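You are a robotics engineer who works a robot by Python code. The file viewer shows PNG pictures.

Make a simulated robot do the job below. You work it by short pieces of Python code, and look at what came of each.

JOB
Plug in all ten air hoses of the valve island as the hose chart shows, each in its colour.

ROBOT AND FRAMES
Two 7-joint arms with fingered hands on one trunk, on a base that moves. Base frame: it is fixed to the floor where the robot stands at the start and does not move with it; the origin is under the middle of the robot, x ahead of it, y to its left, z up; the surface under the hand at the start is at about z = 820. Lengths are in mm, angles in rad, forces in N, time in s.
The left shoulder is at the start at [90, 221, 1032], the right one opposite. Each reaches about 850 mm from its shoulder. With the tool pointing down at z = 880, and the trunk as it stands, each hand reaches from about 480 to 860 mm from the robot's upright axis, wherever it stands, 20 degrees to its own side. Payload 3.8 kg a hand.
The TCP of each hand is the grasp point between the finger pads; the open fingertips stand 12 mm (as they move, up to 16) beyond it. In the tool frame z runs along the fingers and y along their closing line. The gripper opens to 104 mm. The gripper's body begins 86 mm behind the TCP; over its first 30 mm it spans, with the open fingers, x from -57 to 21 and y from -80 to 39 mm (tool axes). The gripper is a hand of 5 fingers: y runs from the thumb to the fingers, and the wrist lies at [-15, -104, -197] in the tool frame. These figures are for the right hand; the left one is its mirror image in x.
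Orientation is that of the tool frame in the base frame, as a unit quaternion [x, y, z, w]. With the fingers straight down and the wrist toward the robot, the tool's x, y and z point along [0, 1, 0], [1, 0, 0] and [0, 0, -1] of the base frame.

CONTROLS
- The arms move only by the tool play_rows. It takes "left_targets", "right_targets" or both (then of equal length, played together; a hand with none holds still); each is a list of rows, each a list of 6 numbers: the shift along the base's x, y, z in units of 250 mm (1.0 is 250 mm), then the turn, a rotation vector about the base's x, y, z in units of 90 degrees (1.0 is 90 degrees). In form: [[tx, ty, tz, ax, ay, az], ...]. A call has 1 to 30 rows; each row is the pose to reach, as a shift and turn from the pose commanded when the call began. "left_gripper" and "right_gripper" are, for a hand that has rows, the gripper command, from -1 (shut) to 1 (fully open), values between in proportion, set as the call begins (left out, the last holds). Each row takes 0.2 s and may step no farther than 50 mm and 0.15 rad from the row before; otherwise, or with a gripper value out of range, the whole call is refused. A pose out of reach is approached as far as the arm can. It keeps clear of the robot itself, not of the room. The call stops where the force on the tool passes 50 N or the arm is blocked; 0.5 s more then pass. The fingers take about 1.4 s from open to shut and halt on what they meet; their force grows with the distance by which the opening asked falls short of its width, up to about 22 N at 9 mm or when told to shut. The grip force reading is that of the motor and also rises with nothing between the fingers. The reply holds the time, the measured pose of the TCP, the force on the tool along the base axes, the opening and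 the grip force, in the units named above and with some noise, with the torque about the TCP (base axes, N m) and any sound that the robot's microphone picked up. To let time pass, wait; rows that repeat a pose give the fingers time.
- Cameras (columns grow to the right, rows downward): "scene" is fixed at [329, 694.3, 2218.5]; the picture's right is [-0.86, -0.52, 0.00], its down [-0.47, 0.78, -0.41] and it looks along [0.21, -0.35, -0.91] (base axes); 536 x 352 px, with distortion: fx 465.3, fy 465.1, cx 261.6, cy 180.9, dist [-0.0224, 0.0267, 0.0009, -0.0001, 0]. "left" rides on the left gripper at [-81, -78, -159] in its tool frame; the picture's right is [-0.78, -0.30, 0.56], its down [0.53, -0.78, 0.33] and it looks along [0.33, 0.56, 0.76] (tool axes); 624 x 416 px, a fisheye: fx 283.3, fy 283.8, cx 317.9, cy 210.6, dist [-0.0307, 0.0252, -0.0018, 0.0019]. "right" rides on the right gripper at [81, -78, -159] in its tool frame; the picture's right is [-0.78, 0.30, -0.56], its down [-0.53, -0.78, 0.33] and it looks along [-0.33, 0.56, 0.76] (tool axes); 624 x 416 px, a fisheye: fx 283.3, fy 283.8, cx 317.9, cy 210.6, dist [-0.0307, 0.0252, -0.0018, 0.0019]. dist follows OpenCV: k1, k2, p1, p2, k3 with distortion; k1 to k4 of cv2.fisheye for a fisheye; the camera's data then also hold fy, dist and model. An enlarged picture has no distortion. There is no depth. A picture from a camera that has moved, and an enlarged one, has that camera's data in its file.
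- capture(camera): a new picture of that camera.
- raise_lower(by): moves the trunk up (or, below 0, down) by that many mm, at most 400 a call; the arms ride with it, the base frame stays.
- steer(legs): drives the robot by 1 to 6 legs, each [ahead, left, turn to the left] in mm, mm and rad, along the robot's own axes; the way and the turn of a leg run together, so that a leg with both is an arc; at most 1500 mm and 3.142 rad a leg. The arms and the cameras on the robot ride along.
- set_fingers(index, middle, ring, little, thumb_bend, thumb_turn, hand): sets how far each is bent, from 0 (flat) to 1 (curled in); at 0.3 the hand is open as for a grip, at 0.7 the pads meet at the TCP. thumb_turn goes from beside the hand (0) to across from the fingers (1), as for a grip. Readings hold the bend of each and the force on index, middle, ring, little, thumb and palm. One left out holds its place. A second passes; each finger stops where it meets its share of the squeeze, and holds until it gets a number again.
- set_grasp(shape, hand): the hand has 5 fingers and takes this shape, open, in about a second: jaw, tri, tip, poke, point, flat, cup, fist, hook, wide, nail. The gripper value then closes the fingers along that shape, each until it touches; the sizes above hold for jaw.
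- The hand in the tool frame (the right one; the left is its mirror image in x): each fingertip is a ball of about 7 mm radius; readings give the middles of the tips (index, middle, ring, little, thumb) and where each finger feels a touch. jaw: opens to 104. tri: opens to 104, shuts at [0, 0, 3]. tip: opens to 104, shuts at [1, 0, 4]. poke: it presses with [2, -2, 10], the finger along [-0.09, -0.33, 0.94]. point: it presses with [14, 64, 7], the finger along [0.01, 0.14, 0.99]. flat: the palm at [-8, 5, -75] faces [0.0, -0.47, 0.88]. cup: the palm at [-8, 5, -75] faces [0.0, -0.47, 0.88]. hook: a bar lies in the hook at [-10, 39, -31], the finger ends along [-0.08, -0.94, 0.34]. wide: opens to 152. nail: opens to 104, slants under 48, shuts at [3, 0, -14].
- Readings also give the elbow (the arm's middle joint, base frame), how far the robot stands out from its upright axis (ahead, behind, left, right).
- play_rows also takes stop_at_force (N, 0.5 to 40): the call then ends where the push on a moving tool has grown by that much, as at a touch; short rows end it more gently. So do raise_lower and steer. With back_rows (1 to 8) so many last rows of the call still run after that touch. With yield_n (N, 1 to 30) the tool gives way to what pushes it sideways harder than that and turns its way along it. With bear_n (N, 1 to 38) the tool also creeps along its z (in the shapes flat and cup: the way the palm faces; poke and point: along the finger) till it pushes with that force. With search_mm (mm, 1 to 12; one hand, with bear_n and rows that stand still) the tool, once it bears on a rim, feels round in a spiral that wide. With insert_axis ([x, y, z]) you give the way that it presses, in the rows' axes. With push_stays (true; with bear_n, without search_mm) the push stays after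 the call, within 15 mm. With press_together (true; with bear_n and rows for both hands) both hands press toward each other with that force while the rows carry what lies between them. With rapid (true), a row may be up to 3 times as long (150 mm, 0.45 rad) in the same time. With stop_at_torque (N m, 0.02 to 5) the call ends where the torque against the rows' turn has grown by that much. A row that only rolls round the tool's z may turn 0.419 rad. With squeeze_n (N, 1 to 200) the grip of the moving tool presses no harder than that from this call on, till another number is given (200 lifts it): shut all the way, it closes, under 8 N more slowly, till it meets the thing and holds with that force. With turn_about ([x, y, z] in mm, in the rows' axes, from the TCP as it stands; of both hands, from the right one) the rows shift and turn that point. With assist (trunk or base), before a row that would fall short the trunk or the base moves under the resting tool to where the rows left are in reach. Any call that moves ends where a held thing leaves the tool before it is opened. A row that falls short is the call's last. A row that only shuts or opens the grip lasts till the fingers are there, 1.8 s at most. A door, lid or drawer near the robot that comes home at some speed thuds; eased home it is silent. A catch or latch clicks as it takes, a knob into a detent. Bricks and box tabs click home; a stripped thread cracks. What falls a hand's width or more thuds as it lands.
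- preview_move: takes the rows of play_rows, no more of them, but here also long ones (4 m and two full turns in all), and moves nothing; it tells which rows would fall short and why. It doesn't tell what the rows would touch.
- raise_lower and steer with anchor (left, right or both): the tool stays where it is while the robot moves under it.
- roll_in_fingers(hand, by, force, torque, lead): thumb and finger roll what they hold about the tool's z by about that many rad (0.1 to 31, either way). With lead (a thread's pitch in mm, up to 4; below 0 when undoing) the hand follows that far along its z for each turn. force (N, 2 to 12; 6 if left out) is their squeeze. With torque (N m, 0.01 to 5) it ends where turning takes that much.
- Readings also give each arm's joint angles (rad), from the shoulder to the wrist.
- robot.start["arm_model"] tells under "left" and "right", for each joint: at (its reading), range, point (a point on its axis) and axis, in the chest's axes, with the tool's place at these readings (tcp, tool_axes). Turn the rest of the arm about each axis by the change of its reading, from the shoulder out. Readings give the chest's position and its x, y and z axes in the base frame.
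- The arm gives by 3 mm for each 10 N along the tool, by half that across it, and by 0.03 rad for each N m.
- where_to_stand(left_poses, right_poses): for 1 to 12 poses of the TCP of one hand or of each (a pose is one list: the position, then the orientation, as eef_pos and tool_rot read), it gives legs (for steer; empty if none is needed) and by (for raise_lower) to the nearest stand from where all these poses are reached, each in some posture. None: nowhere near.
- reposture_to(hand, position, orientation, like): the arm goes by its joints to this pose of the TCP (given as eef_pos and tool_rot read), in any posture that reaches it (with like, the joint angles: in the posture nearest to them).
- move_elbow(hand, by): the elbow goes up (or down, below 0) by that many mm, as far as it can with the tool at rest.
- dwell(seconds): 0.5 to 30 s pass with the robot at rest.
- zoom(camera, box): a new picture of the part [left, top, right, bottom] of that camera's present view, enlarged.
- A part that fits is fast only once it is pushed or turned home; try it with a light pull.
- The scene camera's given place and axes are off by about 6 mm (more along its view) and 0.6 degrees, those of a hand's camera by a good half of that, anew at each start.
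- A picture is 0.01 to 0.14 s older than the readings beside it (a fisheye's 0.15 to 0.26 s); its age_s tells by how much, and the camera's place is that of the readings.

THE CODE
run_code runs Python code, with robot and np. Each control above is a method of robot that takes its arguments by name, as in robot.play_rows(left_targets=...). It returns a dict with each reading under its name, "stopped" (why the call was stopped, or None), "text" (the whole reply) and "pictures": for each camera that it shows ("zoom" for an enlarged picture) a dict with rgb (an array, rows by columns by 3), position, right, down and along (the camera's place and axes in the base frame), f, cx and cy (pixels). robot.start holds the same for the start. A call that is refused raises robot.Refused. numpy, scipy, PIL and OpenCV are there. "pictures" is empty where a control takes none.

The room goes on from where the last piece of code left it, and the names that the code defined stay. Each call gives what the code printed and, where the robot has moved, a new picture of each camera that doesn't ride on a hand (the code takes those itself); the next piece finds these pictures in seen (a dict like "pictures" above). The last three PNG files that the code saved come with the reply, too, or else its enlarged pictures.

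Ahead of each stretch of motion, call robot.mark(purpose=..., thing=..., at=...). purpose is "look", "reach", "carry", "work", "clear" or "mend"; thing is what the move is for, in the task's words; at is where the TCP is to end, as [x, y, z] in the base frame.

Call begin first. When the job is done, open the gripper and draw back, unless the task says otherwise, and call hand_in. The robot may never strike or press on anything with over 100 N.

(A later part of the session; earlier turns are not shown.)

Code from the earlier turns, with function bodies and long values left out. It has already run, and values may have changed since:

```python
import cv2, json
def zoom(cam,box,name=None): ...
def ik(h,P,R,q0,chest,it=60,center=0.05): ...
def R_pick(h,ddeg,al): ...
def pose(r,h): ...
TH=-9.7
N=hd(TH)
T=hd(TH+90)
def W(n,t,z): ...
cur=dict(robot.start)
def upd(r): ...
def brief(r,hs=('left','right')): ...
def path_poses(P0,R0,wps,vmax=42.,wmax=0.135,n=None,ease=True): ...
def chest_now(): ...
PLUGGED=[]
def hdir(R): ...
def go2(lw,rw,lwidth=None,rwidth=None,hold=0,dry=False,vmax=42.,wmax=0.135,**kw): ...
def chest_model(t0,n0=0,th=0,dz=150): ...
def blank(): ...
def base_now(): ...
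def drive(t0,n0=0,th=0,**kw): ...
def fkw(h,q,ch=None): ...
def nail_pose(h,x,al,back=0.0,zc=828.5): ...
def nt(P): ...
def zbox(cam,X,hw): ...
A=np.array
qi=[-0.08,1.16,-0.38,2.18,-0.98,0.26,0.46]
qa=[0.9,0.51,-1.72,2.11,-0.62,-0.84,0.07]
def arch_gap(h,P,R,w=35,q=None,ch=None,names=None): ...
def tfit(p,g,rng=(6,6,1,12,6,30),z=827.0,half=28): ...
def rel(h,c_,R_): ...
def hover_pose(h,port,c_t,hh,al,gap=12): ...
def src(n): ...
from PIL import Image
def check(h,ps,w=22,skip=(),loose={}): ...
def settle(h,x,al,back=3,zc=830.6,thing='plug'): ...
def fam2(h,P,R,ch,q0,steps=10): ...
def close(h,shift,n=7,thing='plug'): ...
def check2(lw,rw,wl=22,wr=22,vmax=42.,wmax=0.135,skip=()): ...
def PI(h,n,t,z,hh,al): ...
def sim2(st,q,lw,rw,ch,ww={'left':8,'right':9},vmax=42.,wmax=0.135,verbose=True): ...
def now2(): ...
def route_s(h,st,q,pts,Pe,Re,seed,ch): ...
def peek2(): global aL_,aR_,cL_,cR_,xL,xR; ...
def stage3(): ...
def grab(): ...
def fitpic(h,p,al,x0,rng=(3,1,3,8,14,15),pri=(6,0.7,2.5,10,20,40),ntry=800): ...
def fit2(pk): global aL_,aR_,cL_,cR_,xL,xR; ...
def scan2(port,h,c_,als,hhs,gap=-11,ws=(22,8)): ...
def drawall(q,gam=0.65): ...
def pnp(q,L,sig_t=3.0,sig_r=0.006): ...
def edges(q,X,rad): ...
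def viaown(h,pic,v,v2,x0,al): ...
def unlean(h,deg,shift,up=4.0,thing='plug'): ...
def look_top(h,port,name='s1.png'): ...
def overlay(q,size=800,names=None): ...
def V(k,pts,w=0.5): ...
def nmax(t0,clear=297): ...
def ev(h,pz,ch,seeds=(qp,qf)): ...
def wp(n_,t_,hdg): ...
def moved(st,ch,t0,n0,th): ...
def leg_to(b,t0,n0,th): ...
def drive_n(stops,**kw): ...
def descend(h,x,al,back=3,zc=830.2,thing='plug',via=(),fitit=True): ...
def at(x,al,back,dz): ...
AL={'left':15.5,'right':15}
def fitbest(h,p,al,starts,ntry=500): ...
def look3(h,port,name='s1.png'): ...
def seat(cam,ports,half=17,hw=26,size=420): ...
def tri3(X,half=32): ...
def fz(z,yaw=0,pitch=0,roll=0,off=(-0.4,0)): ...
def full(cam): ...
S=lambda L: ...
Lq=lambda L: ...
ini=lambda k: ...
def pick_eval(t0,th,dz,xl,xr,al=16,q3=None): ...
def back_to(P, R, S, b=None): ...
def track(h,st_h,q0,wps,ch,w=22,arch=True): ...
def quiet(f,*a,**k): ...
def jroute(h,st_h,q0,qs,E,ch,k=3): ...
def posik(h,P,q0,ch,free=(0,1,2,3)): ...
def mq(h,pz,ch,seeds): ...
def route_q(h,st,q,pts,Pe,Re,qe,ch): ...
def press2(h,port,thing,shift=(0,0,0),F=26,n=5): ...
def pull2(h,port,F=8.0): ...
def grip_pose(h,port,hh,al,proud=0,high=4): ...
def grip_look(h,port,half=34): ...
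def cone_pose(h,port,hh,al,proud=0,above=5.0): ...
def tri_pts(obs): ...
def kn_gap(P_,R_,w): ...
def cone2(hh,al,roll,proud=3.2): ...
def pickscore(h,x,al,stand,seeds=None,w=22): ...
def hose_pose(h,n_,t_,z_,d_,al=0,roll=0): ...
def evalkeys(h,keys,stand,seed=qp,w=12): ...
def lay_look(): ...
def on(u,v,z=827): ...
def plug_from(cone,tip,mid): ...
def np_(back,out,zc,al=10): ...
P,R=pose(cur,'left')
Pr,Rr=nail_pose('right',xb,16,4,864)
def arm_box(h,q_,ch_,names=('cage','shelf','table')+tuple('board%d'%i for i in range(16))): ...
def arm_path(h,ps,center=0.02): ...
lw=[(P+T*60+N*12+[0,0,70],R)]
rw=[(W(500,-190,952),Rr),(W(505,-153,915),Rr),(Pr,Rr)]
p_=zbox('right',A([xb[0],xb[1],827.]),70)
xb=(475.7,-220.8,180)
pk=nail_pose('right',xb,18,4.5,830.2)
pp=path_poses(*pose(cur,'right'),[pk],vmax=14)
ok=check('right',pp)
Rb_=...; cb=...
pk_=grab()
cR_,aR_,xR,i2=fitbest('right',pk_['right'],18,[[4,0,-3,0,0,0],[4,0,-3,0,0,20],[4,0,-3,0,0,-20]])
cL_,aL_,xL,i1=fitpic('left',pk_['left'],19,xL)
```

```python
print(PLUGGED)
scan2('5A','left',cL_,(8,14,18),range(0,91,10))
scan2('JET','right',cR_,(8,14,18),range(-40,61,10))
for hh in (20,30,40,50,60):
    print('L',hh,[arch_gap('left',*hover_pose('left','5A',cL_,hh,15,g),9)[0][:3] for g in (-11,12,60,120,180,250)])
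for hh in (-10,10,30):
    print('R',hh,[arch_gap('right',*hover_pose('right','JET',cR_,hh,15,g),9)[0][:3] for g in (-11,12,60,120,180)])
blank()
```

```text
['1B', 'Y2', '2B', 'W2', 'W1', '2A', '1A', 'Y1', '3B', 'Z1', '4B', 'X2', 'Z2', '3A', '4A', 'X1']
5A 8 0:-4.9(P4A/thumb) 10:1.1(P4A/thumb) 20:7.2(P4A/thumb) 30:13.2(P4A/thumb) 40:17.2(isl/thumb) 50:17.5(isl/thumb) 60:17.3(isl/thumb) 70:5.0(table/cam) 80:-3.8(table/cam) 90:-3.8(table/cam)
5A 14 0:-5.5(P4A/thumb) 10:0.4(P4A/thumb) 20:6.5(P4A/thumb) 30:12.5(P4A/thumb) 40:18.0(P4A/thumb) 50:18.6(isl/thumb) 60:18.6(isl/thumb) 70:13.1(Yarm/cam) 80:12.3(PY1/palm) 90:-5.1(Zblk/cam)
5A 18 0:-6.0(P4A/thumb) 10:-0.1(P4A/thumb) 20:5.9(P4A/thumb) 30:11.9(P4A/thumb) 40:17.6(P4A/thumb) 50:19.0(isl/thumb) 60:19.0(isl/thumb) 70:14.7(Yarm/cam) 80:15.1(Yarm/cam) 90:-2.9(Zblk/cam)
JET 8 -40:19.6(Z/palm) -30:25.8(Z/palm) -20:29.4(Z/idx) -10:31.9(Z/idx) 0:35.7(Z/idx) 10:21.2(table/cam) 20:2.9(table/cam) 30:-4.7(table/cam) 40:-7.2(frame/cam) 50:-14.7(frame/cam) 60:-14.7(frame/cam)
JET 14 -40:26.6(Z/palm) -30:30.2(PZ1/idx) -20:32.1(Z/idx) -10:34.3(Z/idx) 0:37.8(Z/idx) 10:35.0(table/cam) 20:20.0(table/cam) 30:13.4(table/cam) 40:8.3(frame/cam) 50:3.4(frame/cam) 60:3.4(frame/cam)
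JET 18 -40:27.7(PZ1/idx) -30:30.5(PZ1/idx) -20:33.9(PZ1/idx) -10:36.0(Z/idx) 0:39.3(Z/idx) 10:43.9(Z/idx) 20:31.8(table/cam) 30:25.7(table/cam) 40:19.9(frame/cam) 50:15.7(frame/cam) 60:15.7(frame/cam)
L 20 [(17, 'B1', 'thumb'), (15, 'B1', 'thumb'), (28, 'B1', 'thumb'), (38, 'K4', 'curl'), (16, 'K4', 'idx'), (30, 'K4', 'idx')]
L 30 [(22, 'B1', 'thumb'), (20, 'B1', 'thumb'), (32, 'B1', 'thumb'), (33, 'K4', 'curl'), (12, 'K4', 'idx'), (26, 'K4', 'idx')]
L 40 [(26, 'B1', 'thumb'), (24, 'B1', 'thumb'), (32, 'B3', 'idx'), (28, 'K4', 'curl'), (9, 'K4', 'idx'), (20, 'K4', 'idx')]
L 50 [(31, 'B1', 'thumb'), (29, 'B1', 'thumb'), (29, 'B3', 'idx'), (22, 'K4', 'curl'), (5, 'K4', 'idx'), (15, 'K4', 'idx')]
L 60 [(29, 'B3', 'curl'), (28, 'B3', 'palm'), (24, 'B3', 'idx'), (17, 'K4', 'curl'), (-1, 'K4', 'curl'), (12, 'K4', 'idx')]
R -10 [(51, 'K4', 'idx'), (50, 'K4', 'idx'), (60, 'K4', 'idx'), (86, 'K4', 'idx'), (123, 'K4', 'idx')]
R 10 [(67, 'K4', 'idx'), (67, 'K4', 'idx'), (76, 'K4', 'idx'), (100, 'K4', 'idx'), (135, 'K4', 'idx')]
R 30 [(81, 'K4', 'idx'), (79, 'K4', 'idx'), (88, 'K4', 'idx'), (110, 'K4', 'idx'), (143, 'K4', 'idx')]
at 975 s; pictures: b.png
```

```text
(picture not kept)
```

```python
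for dz in (230,):
  for n0 in (-130,-170):
    for t0 in (-80,-20,40):
      for th in (5,15):
        ch_=chest_model(t0,n0,th,dz)
        print(dz,n0,t0,th,'L',mq('left',hover_pose('left','5A',cL_,28,15,0),ch_,(qi,qa))[0],'R',mq('right',hover_pose('right','JET',cR_,0,15,0),ch_,(qi,qa))[0],'high',[mq('left',PI('left',350,215,1220,20,0),ch_,(qa,))[0],mq('right',PI('right',370,-75,1220,5,0),ch_,(qa,))[0]])
blank()
```

```text
230 -130 -80 5 L 0.77 R 0.75 high [0.16, 0.21]
230 -130 -80 15 L 0.91 R 0.63 high [0.3, 0.07]
230 -130 -20 5 L 0.73 R 0.7 high [0.1, 0.16]
230 -130 -20 15 L 0.86 R 0.59 high [0.24, 0.02]
230 -130 40 5 L 0.73 R 0.68 high [0.09, 0.15]
230 -130 40 15 L 0.86 R 0.58 high [0.23, 0.01]
230 -170 -80 5 L 0.91 R 0.88 high [0.3, 0.35]
230 -170 -80 15 L 1.06 R 0.75 high [0.45, 0.21]
230 -170 -20 5 L 0.87 R 0.82 high [0.25, 0.3]
230 -170 -20 15 L 1.01 R 0.7 high [0.39, 0.16]
230 -170 40 5 L 0.86 R 0.81 high [0.24, 0.29]
230 -170 40 15 L 0.96 R 0.69 high [0.38, 0.16]
at 975 s; pictures: b.png
```

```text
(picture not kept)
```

```python
SI2=(-20,-165,10); st,q=now2(); ch=chest_now(); print(nt(st['left'][0]),nt(st['right'][0]))
l1=[(st['left'][0]+[0,0,30],st['left'][1]),(W(505,-10,1010),R_pick('left',TH+186,8))]
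r1=[(st['right'][0]+[0,0,40],st['right'][1]),(W(500,-140,915),R_pick('right',TH+188,14)),(W(495,-150,1010),R_pick('right',TH+186,8))]
check2(l1,r1,wl=8,wr=8)
for o in arm_path('right',path_poses(*st['right'],r1)): print(o)
qlow=ik('right',*r1[-1],[1.2,0.1,-0.6,1.2,1.5,-1.7,-0.5],ch,it=40,center=0)[0]; print('relaxed elbow',qlow.round(2),nt(fkw('right',qlow,ch)[2][3]),arm_box('right',qlow,ch)); blank()
```

```text
[514, -24, 888] [506, -138, 816]
7 rows; hands (32, 'idx', 'idx', 1)
  left margin 0.05 fixed [(71.5, 'PZ2', 'thumb', 0), (71.5, 'Z', 'thumb', 0)] arches [(25, 'K4', 'arm', [416, 124, 1135], 4), (27, 'B4', 'arm', [434, 80, 1031], 0), (92, 'K3', 'flange', [552, 213, 1038], 0)]
  right margin 0.24 fixed [(22.6, 'table', 'idx', 0), (36.7, 'frame', 'thumb', 0)] arches [(130, 'B4', 'idx', [431, 20, 918], 1), (171, 'K4', 'idx', [367, 22, 933], 2), (215, 'K3', 'idx', [431, 115, 918], 1)]
7 rows: ['every row is in reach']
((34, 'board1'), [383, -474, 1057])
((57, 'board2'), [394, -491, 1070])
((81, 'cage'), [405, -512, 1084])
((88, 'cage'), [411, -525, 1101])
((100, 'cage'), [414, -535, 1119])
((111, 'cage'), [415, -541, 1132])
((116, 'cage'), [416, -544, 1138])
relaxed elbow [ 1.44 -0.1  -0.77  1.12  1.28 -1.59 -0.41] [394, -500, 1055] (67, 'cage')
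at 975 s; pictures: scene, b.png
```

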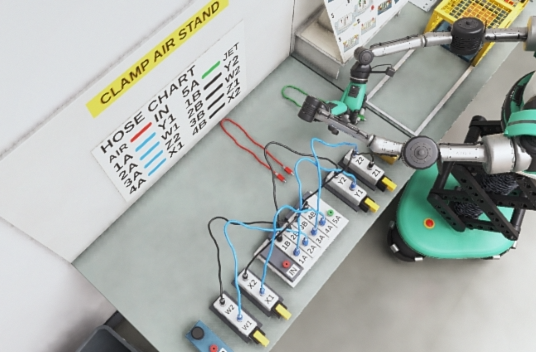

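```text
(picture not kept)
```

```python
l1=[(st['left'][0]+[0,0,30],st['left'][1]),(W(505,-22,1000),R_pick('left',TH+188,-2))]
r1=[(st['right'][0]+[0,0,40],st['right'][1]),(W(500,-142,915),R_pick('right',TH+188,10)),(W(497,-160,1000),R_pick('right',TH+186,0))]
ok=check2(l1,r1,wl=8,wr=8)
if ok:
    robot.mark(purpose='carry',thing='green hose to 5A and JET',at=[float(v) for v in hover_pose('right','JET',cR_,0,15,-11)[0]])
    r=go2(l1,r1)
    if not r['stopped']:
        r=upd(robot.raise_lower(by=160)); brief(r); print(cur['trunk travel left (down, up)'])
pk2=grab(); Image.fromarray(np.hstack([pk2['left']['rgb'],pk2['right']['rgb']])).save('s1.png')
```

```text
6 rows; hands (34, 'idx', 'idx', 1)
  left margin 0.06 fixed [(72.3, 'PZ2', 'thumb', 0), (74.6, 'Z', 'thumb', 0)] arches [(21, 'K4', 'arm', [416, 124, 1135], 3), (30, 'B4', 'arm', [441, 91, 1039], 0), (94, 'K3', 'flange', [552, 213, 1038], 0)]
  right margin 0.24 fixed [(25.8, 'table', 'idx', 0), (38.5, 'frame', 'thumb', 0)] arches [(129, 'B4', 'idx', [431, 20, 918], 1), (171, 'K4', 'idx', [367, 24, 940], 2), (215, 'K3', 'idx', [431, 115, 918], 1)]
6 rows: ['every row is in reach']
t 976.9 stopped None
  left pos [494.6, -107.2, 999.4] F [0.6, 0.8, -1.1] w 7.9 ff [19.5, 0.0, 0.1, 0.1, 17.7, 0.1] q [1.43, 0.85, -0.82, 1.26, 1.84, -1.76, -1.2]
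  right pos [463.9, -243.3, 1000.8] F [-1.1, 0.9, -0.6] w 6.7 ff [11.9, 0.0, 0.0, 0.0, 10.6, 0.1] q [1.81, 0.19, -1.43, 1.3, 1.82, -1.13, -0.38]
  > left_touch: [[-1.5, 6.4, -10.5], -, -, -, [-2.8, -7.7, -10.8]]
  > right_touch: [[0.8, 4.2, -9.0], -, -, -, [3.9, -8.9, -10.2]]
  > left joints allow a turn about the tool's z of: [1.571, -4.363]
  > right joints allow a turn about the tool's z of: [2.443, -0.873]
  > stops so far: 4
t 979.8 stopped None
  left pos [496.4, -107.2, 1158.5] F [0.5, -0.5, -0.3] w 7.7 ff [21.1, 0.0, 0.0, 0.0, 19.3, 0.1] q [1.23, 0.57, -0.48, 1.0, 1.44, -1.93, -1.32]
  right pos [465.2, -242.3, 1159.2] F [0.0, 0.4, 0.1] w 6.7 ff [11.4, 0.0, 0.0, 0.1, 9.7, 0.1] q [1.36, -0.02, -0.93, 1.07, 1.34, -1.42, -0.53]
  > left_touch: [[-1.2, 6.1, -10.8], -, -, -, [-3.4, -8.4, -11.3]]
  > right_touch: [[2.2, 5.2, -9.8], -, -, -, [4.0, -8.7, -10.7]]
  > stops so far: 4
[-363.0, 94.0]
at 980 s; pictures: scene, s1.png
```

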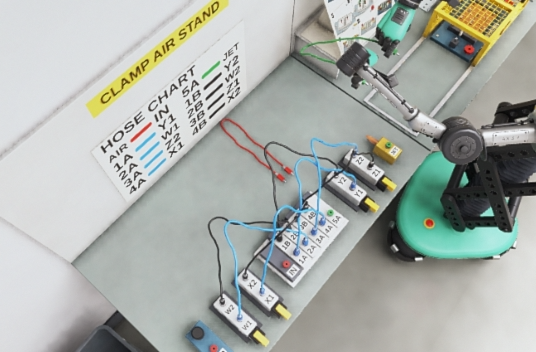

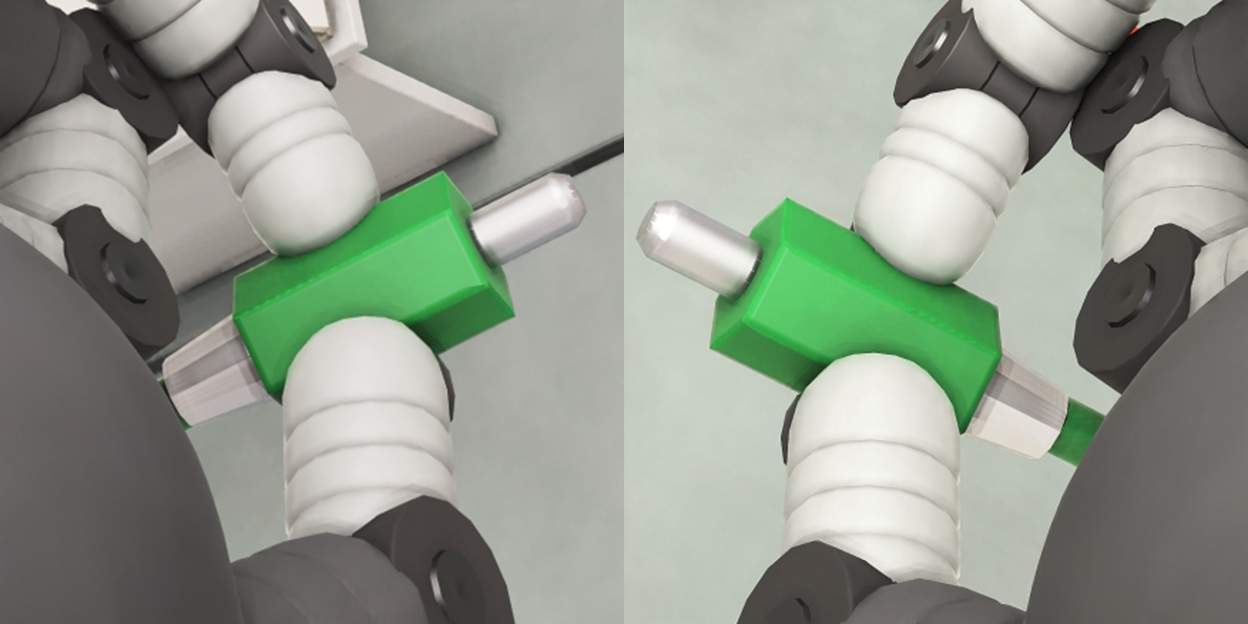

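```python
st,q=now2(); ch=chest_now()
Le=back_to(*PI('left',365,205,1230,18,-3),SI2); Re=back_to(*PI('right',378,-45,1230,2,-7),SI2); print(nt(Le[0]),nt(Re[0]))
qel=ik('left',*Le,qa,ch)[0]; qer=ik('right',*Re,qa,ch)[0]; print(qel.round(2),qer.round(2))
l2=route_q('left',st,q,[(W(520,-40,1185),0.3),(W(535,-95,1218),0.65)],*Le,qel,ch)
r2=route_q('right',st,q,[(W(515,-215,1185),0.3),(W(545,-310,1218),0.65)],*Re,qer,ch)
print(track('left',st['left'],q['left'],l2,ch)); print(track('right',st['right'],q['right'],r2,ch))
check2(l2,r2,wl=8,wr=8); print(min(arm_path('right',path_poses(*st['right'],r2)))); blank()
```

```text
[546, -160, 1230] [568, -409, 1230]
[ 1.23  1.13 -1.36  2.19 -0.3  -0.54  0.06] [ 1.16  1.16 -1.36  2.29 -0.46 -0.62  0.12]
(0.16, (133, 'K4', 'thumb', 0), 0.18, 19, array([ 1.11778309,  1.11859976, -1.23939944,  2.19119944, -0.24926808,
       -0.52602533, -0.02728348]))
(0.21, (252, 'K4', 'idx', 0), 0.18, 16, array([ 1.40414171,  1.17135271, -1.61287869,  2.29403974, -0.51208618,
       -0.66073694,  0.24260283]))
19 rows; hands (46, 'idx', 'idx', 0)
  left margin 0.13 fixed [(224.1, 'board8', 'idx', 12), (224.4, 'board7', 'idx', 12)] arches [(133, 'K4', 'thumb', [416, 124, 1135], 0), (164, 'B4', 'thumb', [445, 97, 1042], 0), (217, 'B3', 'thumb', [475, 225, 1101], 0)]
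  right margin 0.21 fixed [(159.9, 'cage', 'cam', 18), (213.4, 'board8', 'thumb', 18)] arches [(256, 'K4', 'idx', [416, 120, 1121], 0), (259, 'B4', 'idx', [426, 64, 1017], 0), (332, 'K3', 'idx', [467, 144, 986], 0)]
19 rows: ['every row is in reach']
((217, 'cage'), [280, -839, 1264])
at 980 s; pictures: scene, b.png
```

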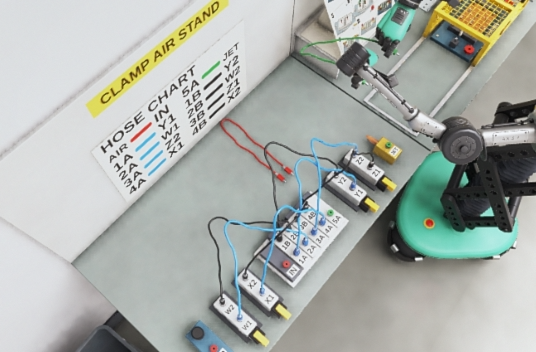

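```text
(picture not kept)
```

```python
import time
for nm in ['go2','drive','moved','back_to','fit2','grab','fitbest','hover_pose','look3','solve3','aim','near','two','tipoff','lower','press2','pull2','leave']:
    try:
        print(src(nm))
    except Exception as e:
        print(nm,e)
blank()
```

```text
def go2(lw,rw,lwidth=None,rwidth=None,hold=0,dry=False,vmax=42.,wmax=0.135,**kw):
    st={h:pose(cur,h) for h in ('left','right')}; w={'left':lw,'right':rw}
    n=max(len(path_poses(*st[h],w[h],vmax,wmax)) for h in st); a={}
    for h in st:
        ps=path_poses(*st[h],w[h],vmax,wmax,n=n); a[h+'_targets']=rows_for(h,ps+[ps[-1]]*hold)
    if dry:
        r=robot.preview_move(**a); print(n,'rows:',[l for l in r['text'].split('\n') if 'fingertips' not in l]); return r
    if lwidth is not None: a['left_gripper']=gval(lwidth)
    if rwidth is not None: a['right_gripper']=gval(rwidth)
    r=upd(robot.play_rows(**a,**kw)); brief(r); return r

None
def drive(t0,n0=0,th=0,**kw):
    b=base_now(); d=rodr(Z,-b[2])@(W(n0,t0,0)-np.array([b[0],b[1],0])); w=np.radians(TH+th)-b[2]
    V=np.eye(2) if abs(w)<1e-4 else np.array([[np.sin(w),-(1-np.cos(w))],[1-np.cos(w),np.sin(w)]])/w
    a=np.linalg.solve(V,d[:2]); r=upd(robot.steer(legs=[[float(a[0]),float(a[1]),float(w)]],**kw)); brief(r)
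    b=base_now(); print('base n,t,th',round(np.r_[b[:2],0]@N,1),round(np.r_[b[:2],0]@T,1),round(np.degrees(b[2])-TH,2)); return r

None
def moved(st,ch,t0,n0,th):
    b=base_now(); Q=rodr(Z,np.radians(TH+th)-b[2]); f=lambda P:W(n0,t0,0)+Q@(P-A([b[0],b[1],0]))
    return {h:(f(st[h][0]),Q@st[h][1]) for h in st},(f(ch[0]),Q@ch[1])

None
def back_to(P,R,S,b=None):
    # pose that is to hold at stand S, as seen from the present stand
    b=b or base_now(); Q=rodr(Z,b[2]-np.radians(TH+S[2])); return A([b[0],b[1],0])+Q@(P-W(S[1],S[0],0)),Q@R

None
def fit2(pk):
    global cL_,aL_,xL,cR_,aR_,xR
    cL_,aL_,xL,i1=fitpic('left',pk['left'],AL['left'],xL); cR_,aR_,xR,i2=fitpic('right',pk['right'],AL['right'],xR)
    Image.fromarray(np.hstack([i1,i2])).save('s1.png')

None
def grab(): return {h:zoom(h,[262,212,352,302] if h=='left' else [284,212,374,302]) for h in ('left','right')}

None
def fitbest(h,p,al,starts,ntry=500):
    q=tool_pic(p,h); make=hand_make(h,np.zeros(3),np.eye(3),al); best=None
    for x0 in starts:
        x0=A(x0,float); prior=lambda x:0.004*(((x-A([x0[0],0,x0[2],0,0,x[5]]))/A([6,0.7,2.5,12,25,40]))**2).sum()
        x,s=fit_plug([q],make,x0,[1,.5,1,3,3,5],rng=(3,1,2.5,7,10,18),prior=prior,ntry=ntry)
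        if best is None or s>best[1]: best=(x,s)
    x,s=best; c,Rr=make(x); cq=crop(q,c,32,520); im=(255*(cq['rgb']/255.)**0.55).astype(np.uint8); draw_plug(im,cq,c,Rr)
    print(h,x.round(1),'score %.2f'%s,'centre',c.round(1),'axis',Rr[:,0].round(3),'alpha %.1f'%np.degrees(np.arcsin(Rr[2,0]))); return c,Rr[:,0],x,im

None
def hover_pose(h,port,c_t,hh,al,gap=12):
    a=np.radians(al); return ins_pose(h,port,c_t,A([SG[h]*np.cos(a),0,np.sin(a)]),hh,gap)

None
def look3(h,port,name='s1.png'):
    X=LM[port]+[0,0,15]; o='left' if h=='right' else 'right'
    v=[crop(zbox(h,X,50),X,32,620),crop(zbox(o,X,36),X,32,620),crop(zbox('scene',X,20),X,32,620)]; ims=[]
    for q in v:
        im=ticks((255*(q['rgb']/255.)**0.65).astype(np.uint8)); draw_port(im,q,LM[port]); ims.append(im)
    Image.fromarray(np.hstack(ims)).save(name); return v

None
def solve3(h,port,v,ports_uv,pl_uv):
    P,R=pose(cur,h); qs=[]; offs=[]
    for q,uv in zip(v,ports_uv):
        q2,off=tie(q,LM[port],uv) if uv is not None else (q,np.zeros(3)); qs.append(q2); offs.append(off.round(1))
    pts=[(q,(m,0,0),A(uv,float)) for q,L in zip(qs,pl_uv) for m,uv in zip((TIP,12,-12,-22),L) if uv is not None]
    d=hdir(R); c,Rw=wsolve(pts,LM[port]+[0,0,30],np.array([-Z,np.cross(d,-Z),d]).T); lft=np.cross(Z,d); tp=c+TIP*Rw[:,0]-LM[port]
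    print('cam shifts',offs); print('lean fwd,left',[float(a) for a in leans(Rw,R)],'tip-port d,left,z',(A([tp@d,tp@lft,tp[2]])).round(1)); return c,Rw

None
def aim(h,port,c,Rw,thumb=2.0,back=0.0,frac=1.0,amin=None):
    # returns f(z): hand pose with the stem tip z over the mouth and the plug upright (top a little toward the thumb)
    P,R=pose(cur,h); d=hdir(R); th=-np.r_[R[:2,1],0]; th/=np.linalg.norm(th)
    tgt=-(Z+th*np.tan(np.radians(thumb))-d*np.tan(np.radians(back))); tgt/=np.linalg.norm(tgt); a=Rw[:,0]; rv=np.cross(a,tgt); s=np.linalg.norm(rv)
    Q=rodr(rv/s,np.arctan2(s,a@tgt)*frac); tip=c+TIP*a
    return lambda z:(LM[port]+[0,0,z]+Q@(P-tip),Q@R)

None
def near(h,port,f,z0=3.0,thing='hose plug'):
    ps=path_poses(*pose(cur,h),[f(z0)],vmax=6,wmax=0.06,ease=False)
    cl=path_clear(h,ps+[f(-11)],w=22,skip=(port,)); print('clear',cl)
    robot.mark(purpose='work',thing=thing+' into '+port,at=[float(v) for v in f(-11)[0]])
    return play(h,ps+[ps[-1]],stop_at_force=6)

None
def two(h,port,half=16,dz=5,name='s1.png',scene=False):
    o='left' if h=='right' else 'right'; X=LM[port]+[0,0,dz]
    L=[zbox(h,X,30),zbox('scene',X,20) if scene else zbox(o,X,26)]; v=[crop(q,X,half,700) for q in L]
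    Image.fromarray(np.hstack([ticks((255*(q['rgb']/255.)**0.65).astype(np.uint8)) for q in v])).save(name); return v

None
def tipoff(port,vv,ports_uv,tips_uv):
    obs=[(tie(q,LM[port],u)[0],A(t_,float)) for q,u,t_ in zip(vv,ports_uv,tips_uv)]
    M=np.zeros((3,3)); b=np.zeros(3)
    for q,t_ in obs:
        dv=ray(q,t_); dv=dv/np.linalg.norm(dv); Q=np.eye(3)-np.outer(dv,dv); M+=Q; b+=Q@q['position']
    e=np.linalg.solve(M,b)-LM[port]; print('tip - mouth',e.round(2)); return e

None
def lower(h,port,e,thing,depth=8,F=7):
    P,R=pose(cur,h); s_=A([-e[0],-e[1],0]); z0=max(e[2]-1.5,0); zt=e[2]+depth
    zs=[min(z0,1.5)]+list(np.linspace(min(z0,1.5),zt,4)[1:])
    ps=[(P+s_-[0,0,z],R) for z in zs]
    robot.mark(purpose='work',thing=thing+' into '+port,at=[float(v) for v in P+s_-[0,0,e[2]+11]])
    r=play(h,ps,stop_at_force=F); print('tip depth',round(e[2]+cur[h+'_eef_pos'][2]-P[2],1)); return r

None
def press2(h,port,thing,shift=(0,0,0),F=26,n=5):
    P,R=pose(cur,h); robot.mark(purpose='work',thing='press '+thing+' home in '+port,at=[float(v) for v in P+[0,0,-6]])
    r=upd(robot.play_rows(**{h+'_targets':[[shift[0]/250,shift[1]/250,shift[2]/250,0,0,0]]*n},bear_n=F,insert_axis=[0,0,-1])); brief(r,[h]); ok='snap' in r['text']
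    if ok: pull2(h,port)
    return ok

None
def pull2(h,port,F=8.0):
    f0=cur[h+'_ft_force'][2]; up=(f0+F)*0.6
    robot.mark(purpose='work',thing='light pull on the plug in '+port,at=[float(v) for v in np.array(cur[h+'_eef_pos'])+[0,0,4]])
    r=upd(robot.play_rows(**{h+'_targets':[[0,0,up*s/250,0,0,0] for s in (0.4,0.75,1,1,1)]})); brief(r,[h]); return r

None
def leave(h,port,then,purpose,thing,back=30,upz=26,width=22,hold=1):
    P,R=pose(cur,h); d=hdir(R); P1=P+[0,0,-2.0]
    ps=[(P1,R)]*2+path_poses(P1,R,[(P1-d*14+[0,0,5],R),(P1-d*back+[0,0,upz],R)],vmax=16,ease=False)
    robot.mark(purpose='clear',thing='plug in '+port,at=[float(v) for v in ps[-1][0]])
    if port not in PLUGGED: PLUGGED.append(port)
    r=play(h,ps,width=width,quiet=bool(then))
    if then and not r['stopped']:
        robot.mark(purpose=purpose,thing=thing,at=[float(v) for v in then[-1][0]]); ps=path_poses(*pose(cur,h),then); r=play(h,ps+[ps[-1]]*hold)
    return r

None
at 980 s; pictures: b.png
```

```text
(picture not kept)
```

```python
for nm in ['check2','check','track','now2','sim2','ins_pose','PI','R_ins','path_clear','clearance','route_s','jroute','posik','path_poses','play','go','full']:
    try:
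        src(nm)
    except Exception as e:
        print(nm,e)
for h,w in (('left',l2),('right',r2)):
    print(h,nt(pose(cur,h)[0]))
    for P,R in w: print('   ',nt(P),R[:,2].round(2),R[:,0].round(2))
print(base_now(),SI2)
full('scene')
```

```text
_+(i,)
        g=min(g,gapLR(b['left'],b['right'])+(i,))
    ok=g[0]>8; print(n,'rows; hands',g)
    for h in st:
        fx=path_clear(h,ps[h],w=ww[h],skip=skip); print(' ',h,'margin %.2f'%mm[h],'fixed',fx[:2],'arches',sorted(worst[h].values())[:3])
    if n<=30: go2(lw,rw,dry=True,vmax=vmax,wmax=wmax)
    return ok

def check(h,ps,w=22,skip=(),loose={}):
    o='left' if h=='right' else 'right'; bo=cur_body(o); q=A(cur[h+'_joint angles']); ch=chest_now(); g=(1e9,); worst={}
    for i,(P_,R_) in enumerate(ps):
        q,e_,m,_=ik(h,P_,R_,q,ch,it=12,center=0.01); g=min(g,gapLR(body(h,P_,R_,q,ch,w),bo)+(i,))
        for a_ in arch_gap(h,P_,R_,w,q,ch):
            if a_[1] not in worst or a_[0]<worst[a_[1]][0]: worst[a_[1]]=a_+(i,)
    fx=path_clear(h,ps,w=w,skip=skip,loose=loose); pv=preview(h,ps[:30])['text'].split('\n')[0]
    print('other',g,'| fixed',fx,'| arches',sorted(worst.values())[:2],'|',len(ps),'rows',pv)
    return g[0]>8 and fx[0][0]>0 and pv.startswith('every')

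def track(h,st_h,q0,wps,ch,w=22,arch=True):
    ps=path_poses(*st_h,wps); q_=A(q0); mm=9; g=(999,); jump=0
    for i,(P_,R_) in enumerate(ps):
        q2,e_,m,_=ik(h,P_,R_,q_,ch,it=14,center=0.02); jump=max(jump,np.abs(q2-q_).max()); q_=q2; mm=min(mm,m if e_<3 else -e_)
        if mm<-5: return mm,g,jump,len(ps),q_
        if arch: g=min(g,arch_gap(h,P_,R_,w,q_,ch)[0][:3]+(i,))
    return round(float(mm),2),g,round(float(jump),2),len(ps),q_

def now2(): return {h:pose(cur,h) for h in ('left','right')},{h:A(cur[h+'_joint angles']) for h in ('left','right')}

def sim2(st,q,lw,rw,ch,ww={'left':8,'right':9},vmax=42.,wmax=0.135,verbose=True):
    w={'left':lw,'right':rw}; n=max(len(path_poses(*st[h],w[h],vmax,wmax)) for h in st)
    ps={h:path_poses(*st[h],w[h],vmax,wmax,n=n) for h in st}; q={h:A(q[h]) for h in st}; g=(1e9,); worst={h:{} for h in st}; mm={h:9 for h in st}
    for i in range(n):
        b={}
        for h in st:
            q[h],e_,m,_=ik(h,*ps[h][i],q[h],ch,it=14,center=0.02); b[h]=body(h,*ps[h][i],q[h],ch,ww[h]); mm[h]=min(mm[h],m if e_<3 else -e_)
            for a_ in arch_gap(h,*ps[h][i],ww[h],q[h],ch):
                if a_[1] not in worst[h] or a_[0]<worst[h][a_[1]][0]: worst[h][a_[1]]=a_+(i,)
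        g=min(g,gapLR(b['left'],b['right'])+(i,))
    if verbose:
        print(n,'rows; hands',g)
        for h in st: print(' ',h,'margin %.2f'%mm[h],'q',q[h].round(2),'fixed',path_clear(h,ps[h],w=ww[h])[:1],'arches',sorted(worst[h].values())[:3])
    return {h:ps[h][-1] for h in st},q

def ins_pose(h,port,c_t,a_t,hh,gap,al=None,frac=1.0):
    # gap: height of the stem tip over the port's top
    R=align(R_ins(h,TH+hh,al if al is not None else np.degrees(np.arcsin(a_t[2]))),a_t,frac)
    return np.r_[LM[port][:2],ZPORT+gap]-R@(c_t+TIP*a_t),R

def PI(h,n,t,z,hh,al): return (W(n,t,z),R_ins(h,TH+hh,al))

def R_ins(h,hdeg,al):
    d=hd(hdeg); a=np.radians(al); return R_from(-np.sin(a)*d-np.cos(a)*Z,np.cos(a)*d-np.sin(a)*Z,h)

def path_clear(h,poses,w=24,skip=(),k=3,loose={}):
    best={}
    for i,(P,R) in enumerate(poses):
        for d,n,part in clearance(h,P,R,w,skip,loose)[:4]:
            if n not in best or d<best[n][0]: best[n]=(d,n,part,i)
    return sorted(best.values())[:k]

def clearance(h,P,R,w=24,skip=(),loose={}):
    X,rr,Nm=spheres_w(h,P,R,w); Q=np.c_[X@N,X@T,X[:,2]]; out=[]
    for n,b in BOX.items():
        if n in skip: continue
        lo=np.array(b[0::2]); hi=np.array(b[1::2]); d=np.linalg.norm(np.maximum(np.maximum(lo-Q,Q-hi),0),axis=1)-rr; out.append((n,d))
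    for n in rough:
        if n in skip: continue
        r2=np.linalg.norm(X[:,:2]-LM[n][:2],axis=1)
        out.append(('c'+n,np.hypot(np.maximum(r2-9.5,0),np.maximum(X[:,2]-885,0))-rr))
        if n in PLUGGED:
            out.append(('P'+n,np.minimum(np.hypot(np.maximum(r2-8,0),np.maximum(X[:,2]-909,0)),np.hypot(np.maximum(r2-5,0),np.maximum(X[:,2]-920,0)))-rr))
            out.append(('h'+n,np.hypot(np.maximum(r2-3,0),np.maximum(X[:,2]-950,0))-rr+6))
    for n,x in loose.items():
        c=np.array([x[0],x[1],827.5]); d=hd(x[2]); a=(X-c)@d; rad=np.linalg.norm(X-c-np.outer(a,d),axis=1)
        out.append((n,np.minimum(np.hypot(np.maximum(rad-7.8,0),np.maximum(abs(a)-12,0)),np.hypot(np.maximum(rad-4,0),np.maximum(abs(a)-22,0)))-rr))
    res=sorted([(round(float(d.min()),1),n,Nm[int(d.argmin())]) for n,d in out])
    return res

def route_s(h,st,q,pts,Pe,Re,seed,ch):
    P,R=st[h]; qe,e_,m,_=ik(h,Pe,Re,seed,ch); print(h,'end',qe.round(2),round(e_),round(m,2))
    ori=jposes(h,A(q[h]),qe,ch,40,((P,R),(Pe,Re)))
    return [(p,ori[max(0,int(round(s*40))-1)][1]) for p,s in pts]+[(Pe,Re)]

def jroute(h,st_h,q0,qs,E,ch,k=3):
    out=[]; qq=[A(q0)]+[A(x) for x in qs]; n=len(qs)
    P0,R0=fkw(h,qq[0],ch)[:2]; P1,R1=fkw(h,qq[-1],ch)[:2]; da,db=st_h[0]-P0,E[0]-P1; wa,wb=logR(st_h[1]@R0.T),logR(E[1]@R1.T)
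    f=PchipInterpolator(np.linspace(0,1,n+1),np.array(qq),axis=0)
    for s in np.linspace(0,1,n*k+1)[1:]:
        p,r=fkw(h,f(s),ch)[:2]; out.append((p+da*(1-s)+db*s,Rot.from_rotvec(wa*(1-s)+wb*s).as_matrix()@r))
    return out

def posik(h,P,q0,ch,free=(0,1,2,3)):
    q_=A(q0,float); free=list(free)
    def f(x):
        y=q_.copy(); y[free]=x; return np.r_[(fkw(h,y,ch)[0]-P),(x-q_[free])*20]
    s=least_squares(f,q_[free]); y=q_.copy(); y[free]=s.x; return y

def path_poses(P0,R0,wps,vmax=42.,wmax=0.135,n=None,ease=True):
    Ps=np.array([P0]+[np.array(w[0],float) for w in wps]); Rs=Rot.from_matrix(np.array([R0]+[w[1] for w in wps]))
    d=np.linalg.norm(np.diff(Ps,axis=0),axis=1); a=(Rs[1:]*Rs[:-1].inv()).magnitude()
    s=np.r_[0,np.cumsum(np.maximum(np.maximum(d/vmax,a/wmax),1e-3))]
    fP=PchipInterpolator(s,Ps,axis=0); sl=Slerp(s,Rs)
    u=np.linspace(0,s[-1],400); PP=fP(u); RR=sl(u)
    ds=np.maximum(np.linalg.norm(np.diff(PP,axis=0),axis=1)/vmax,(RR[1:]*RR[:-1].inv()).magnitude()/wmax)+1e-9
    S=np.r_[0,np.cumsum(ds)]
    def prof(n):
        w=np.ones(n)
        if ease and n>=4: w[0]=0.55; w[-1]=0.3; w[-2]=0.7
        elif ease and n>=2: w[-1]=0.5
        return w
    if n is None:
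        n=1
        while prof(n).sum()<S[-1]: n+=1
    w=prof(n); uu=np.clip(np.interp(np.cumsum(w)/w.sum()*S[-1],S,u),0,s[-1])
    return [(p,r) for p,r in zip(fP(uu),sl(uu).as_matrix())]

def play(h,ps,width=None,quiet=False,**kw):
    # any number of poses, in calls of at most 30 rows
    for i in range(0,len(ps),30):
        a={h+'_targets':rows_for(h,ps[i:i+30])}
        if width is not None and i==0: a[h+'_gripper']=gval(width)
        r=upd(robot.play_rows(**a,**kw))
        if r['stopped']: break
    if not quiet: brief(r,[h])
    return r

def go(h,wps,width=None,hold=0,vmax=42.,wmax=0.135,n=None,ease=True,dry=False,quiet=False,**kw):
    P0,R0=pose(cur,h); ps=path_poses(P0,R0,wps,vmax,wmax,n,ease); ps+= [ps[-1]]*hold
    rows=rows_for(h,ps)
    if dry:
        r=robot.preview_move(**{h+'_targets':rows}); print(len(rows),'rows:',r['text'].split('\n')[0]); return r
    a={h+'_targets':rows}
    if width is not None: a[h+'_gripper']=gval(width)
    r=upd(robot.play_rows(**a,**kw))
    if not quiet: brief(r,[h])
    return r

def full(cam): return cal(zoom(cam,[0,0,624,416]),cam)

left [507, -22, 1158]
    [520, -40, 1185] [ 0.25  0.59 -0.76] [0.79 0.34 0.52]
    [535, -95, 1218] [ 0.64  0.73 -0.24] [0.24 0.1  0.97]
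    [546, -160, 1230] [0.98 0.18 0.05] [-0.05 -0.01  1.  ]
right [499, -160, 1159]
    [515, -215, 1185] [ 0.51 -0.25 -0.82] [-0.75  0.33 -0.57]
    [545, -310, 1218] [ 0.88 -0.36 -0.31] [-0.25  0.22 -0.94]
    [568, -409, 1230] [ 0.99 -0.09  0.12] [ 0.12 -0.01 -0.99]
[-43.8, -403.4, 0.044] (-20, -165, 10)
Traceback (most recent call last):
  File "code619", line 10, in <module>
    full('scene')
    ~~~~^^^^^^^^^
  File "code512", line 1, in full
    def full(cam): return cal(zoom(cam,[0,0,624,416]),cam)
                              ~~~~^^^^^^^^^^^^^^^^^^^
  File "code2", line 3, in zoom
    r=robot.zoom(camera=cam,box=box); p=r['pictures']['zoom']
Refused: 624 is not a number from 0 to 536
at 980 s; pictures: none, as the robot has not moved
```

```python
robot.mark(purpose='carry',thing='green hose to 5A and JET',at=[float(v) for v in l2[-1][0]])
r=go2(l2,r2)
pk=grab(); fit2(pk)
st,q=now2(); ch=chest_now()
st2,ch2=moved(st,ch,*SI2)
for h in st2: print(h,nt(st2[h][0]),q[h].round(2))
```

```text
t 984.2 stopped None
  left pos [508.3, -249.6, 1231.1] F [0.2, -0.7, -0.3] w 7.6 ff [21.3, 0.0, 0.0, 0.1, 20.9, 0.0] q [0.8, 1.04, -0.89, 2.19, -0.06, -0.5, -0.34]
  right pos [490.3, -499.7, 1231.5] F [-0.8, 0.7, 0.0] w 6.7 ff [9.9, 0.0, 0.0, 0.0, 9.9, 0.0] q [1.18, 1.17, -1.38, 2.29, -0.47, -0.62, 0.13]
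  > left_touch: [[-0.4, 6.6, -8.6], -, -, -, [-3.4, -7.8, -10.7]]
  > right_touch: [[4.5, 4.7, -8.9], -, -, -, [5.6, -9.5, -8.8]]
  > left joints allow a turn about the tool's z of: [3.491, -1.047]
  > right joints allow a turn about the tool's z of: [3.84, -3.316]
  > stops so far: 4
left [ 2.9 -0.1 -3.9  2.3 -4.1 -2.1] score 0.39 centre [-4.7 -0.8 -7.8] axis [-0.966  0.041  0.257] alpha 14.9
right [ 3.1  1.2 -5.5 -4.8 -0.3 17.6] score 0.31 centre [ 4.5 -1.9 -6.3] axis [0.949 0.083 0.303] alpha 17.6
left [362, 204, 1231] [ 0.8   1.04 -0.89  2.19 -0.06 -0.5  -0.34]
right [377, -46, 1232] [ 1.18  1.17 -1.38  2.29 -0.47 -0.62  0.13]
at 984 s; pictures: scene, s1.png
```

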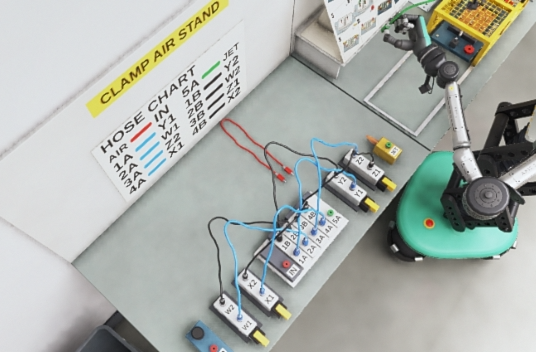

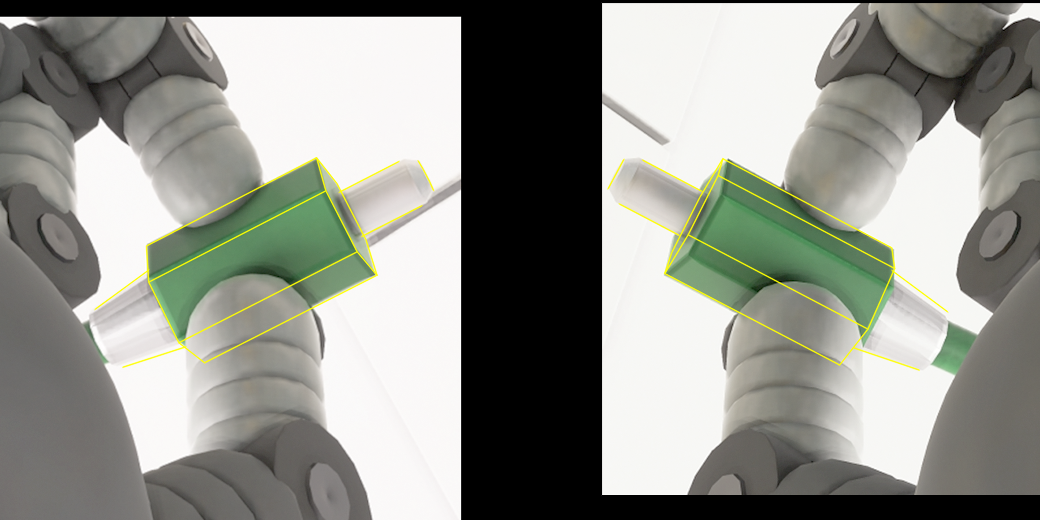

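```python
b=base_now(); b0=(np.r_[b[:2],0]@T,np.r_[b[:2],0]@N,np.degrees(b[2])-TH); print(b0)
for s in np.linspace(0,1,9):
    S_=[b0[i]+(SI2[i]-b0[i])*s for i in range(3)]
    s2,c2=moved(st,ch,*S_)
    out=[]
    for h in s2:
        out.append((arch_gap(h,*s2[h],8,q[h],c2)[0][:3], ))
    print(np.round(S_),nmax(S_[0]),out)
print(cur['left_elbow'] if 'left_elbow' in cur else [k for k in cur if 'elbow' in k])
p=zoom('scene',[330,0,536,140]); Image.fromarray(p['rgb']).save('s1.png')
```

```text
(np.float64(-405.0126142553906), np.float64(24.79480377043025), np.float64(12.221014298575621))
[-405.   25.   12.] 30.808291593235424 [((210, 'K4', 'cam'),), ((475, 'B4', 'idx'),)]
[-357.    1.   12.] 9.247269394062755 [((177, 'K4', 'cam'),), ((432, 'B4', 'idx'),)]
[-309.  -23.   12.] -2.9701605847767496 [((153, 'K4', 'cam'),), ((391, 'B4', 'idx'),)]
[-261.  -46.   11.] -6.999325686030716 [((129, 'K4', 'thumb'),), ((352, 'B4', 'idx'),)]
[-213.  -70.   11.] -6.737101890566635 [((98, 'K4', 'thumb'),), ((315, 'B4', 'idx'),)]
[-164.  -94.   11.] -6.967705251090081 [((79, 'K4', 'thumb'),), ((272, 'K4', 'idx'),)]
[-116. -118.   11.] -6.871171853082387 [((70, 'K4', 'thumb'),), ((231, 'K4', 'idx'),)]
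[ -68. -141.   10.] -1.5037113510865652 [((71, 'K4', 'idx'),), ((195, 'K4', 'idx'),)]
[ -20. -165.   10.] 12.179914333034617 [((82, 'K4', 'idx'),), ((166, 'K4', 'idx'),)]
[85.3, 66.7, 1185.9]
at 984 s; pictures: s1.png
```

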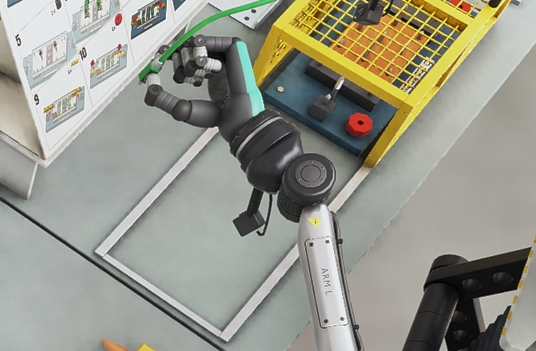

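```python
robot.mark(purpose='carry',thing='green hose to 5A and JET',at=[float(v) for v in st2['left'][0]])
r=drive(*SI2)
pk=grab(); fit2(pk)
for h in ('left','right'): print(h,nt(pose(cur,h)[0]))
print(chest_now()[0])
```

```text
t 987.3 stopped None
  left pos [391.3, 145.0, 1231.1] F [0.1, 0.0, 0.0] w 7.6 ff [21.3, 0.1, 0.1, 0.0, 20.8, 0.1] q [0.8, 1.04, -0.89, 2.19, -0.06, -0.5, -0.34]
  right pos [362.8, -103.3, 1231.7] F [0.0, 0.1, -0.5] w 6.7 ff [9.9, 0.1, 0.0, 0.0, 9.9, 0.0] q [1.18, 1.17, -1.38, 2.29, -0.46, -0.62, 0.13]
  > left_touch: [[-0.5, 5.8, -8.7], -, -, -, [-2.9, -7.8, -10.8]]
  > right_touch: [[4.0, 5.4, -10.1], -, -, -, [4.7, -8.7, -9.0]]
  > stops so far: 4
base n,t,th -166.0 -18.5 9.87
left [ 2.9  0.1 -4.1  2.3 -4.  -2. ] score 0.38 centre [-4.6 -0.6 -7.6] axis [-0.965  0.041  0.259] alpha 15.0
right [ 3.3  1.5 -4.7 -5.1  0.3 18.2] score 0.31 centre [ 4.9 -2.2 -7. ] axis [0.945 0.09  0.313] alpha 18.3
left [361, 209, 1231]
right [375, -41, 1232]
[-189.    12.7 1293.9]
at 987 s; pictures: scene, s1.png
```

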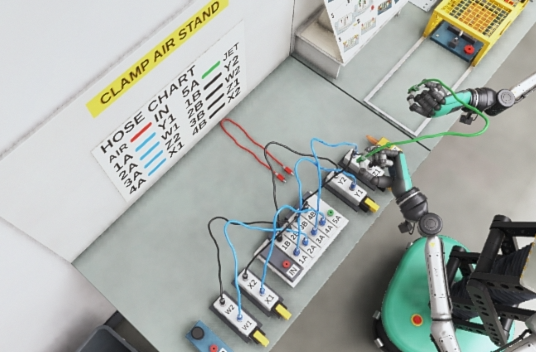

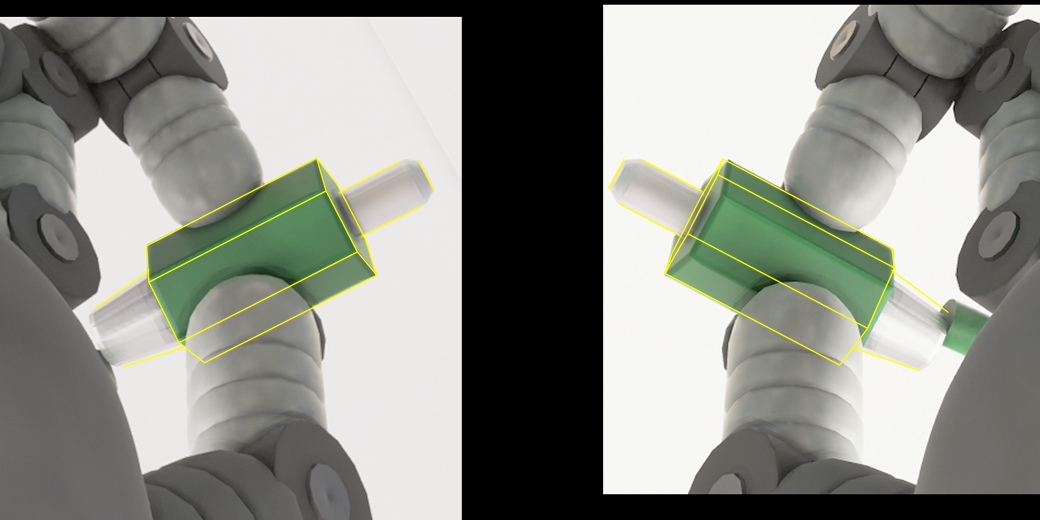

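```python
AL['left']=15;AL['right']=18
st,q=now2(); ch=chest_now()
HL=hover_pose('left','5A',cL_,28,15,gap=14); HR=hover_pose('right','JET',cR_,0,18,gap=14)
print(nt(HL[0]),nt(HR[0]))
for h in st:
    R=st[h][1]; print(h,'hdir',np.degrees(np.arctan2(*hdir(R)[1::-1]))-TH,'z',R[:,2].round(2))
for dz in (0,-60,-120,-180,-240):
    c2=(ch[0]+A([0,0,dz]),ch[1])
    print(dz,[ (lambda o:(o[0].round(2),round(o[1]),round(o[2],2)))(ik(h,*E,q[h],c2)) for h,E in (('left',HL),('right',HR))])
print(ch[0],ch[1].round(2))
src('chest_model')
blank()
```

```text
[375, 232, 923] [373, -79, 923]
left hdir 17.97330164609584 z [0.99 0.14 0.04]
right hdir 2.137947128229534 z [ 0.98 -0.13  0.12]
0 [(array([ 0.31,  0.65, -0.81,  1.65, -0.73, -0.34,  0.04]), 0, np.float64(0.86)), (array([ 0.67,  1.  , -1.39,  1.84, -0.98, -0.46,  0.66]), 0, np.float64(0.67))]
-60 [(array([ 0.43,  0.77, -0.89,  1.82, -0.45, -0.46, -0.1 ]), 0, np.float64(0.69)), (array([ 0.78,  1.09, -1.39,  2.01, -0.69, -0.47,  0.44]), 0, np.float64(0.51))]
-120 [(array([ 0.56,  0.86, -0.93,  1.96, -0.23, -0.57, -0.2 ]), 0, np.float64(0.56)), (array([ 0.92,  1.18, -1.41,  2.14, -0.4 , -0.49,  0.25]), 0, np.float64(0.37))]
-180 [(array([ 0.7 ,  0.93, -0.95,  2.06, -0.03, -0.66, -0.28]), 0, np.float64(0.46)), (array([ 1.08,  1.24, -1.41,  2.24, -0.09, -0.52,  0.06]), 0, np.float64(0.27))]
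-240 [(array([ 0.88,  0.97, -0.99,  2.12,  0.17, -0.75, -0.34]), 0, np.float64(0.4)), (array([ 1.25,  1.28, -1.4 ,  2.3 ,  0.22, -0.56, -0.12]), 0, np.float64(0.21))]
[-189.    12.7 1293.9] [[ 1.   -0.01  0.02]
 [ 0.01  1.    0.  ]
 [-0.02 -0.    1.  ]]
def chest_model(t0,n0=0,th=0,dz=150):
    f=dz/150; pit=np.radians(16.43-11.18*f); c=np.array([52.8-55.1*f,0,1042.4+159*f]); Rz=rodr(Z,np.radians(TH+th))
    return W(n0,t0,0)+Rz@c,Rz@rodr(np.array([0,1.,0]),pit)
at 987 s; pictures: b.png
```

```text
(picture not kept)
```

```python
def toward(h,n,t,z,hh,al): return PI(h,n,t,z,hh,al)
lw=[PI('left',338,214,1140,21,17),PI('left',335,222,1040,25,20),PI('left',352,229,960,28,18),HL]
rw=[PI('right',352,-52,1140,2,19),PI('right',350,-66,1040,1,23),PI('right',360,-76,960,0,21),HR]
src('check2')
print(check2(lw,rw,skip=('5A','JET')))
blank()
```

```text
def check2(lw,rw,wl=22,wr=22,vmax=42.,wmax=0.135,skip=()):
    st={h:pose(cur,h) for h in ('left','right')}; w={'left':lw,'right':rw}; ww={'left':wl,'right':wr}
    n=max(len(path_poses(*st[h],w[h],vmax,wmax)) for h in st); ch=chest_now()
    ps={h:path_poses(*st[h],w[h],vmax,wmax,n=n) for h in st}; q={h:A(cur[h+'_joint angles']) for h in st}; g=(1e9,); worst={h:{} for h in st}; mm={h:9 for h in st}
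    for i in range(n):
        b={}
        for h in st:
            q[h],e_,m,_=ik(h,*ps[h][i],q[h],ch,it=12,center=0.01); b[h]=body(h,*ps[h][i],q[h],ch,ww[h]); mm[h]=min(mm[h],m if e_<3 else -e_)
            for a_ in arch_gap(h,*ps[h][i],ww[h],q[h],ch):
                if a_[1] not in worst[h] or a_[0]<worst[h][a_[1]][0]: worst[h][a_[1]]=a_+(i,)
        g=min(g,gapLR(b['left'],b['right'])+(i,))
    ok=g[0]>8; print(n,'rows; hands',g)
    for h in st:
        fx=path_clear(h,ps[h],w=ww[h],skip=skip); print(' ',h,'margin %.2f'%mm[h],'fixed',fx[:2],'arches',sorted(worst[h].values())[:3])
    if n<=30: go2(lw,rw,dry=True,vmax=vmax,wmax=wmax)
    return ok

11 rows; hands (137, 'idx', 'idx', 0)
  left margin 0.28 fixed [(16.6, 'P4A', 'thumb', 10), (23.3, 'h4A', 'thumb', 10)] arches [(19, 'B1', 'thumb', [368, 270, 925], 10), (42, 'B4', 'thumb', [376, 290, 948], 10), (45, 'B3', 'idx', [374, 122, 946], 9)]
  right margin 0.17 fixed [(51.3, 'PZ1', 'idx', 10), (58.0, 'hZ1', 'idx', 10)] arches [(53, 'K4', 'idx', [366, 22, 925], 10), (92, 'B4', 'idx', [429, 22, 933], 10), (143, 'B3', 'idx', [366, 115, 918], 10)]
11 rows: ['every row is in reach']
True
at 987 s; pictures: scene, b.png
```

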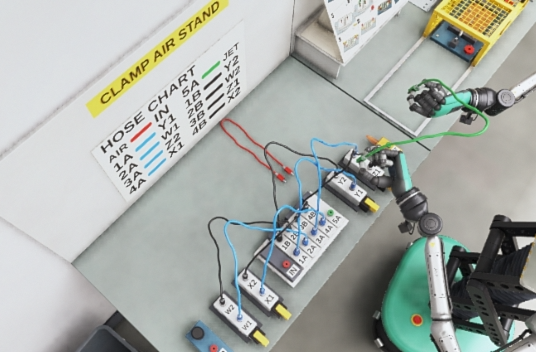

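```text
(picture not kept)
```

```python
robot.mark(purpose='carry',thing='green hose to 5A and JET',at=[float(v) for v in HL[0]])
r=go2(lw,rw,vmax=34,hold=1)
v=look3('right','JET')
```

```text
t 990.2 stopped None
  left pos [410.0, 164.0, 924.2] F [-0.6, 0.0, -0.8] w 8.4 ff [10.0, 0.0, 0.0, 0.0, 8.5, 0.0] q [0.32, 0.65, -0.82, 1.65, -0.73, -0.33, 0.04]
  right pos [356.9, -142.2, 924.1] F [0.1, -0.2, -0.1] w 6.5 ff [9.8, 0.0, 0.0, 0.0, 9.0, 0.0] q [0.65, 1.0, -1.35, 1.84, -0.96, -0.44, 0.64]
  > left_touch: [[-3.2, 4.5, -9.1], -, -, -, [-3.4, -9.6, -11.5]]
  > right_touch: [[2.8, 6.4, -9.0], -, -, -, [6.4, -8.0, -9.4]]
  > left joints allow a turn about the tool's z of: [3.84, -0.175]
  > right joints allow a turn about the tool's z of: [3.316, -3.84]
  > stops so far: 4
at 992 s; pictures: scene, s1.png
```

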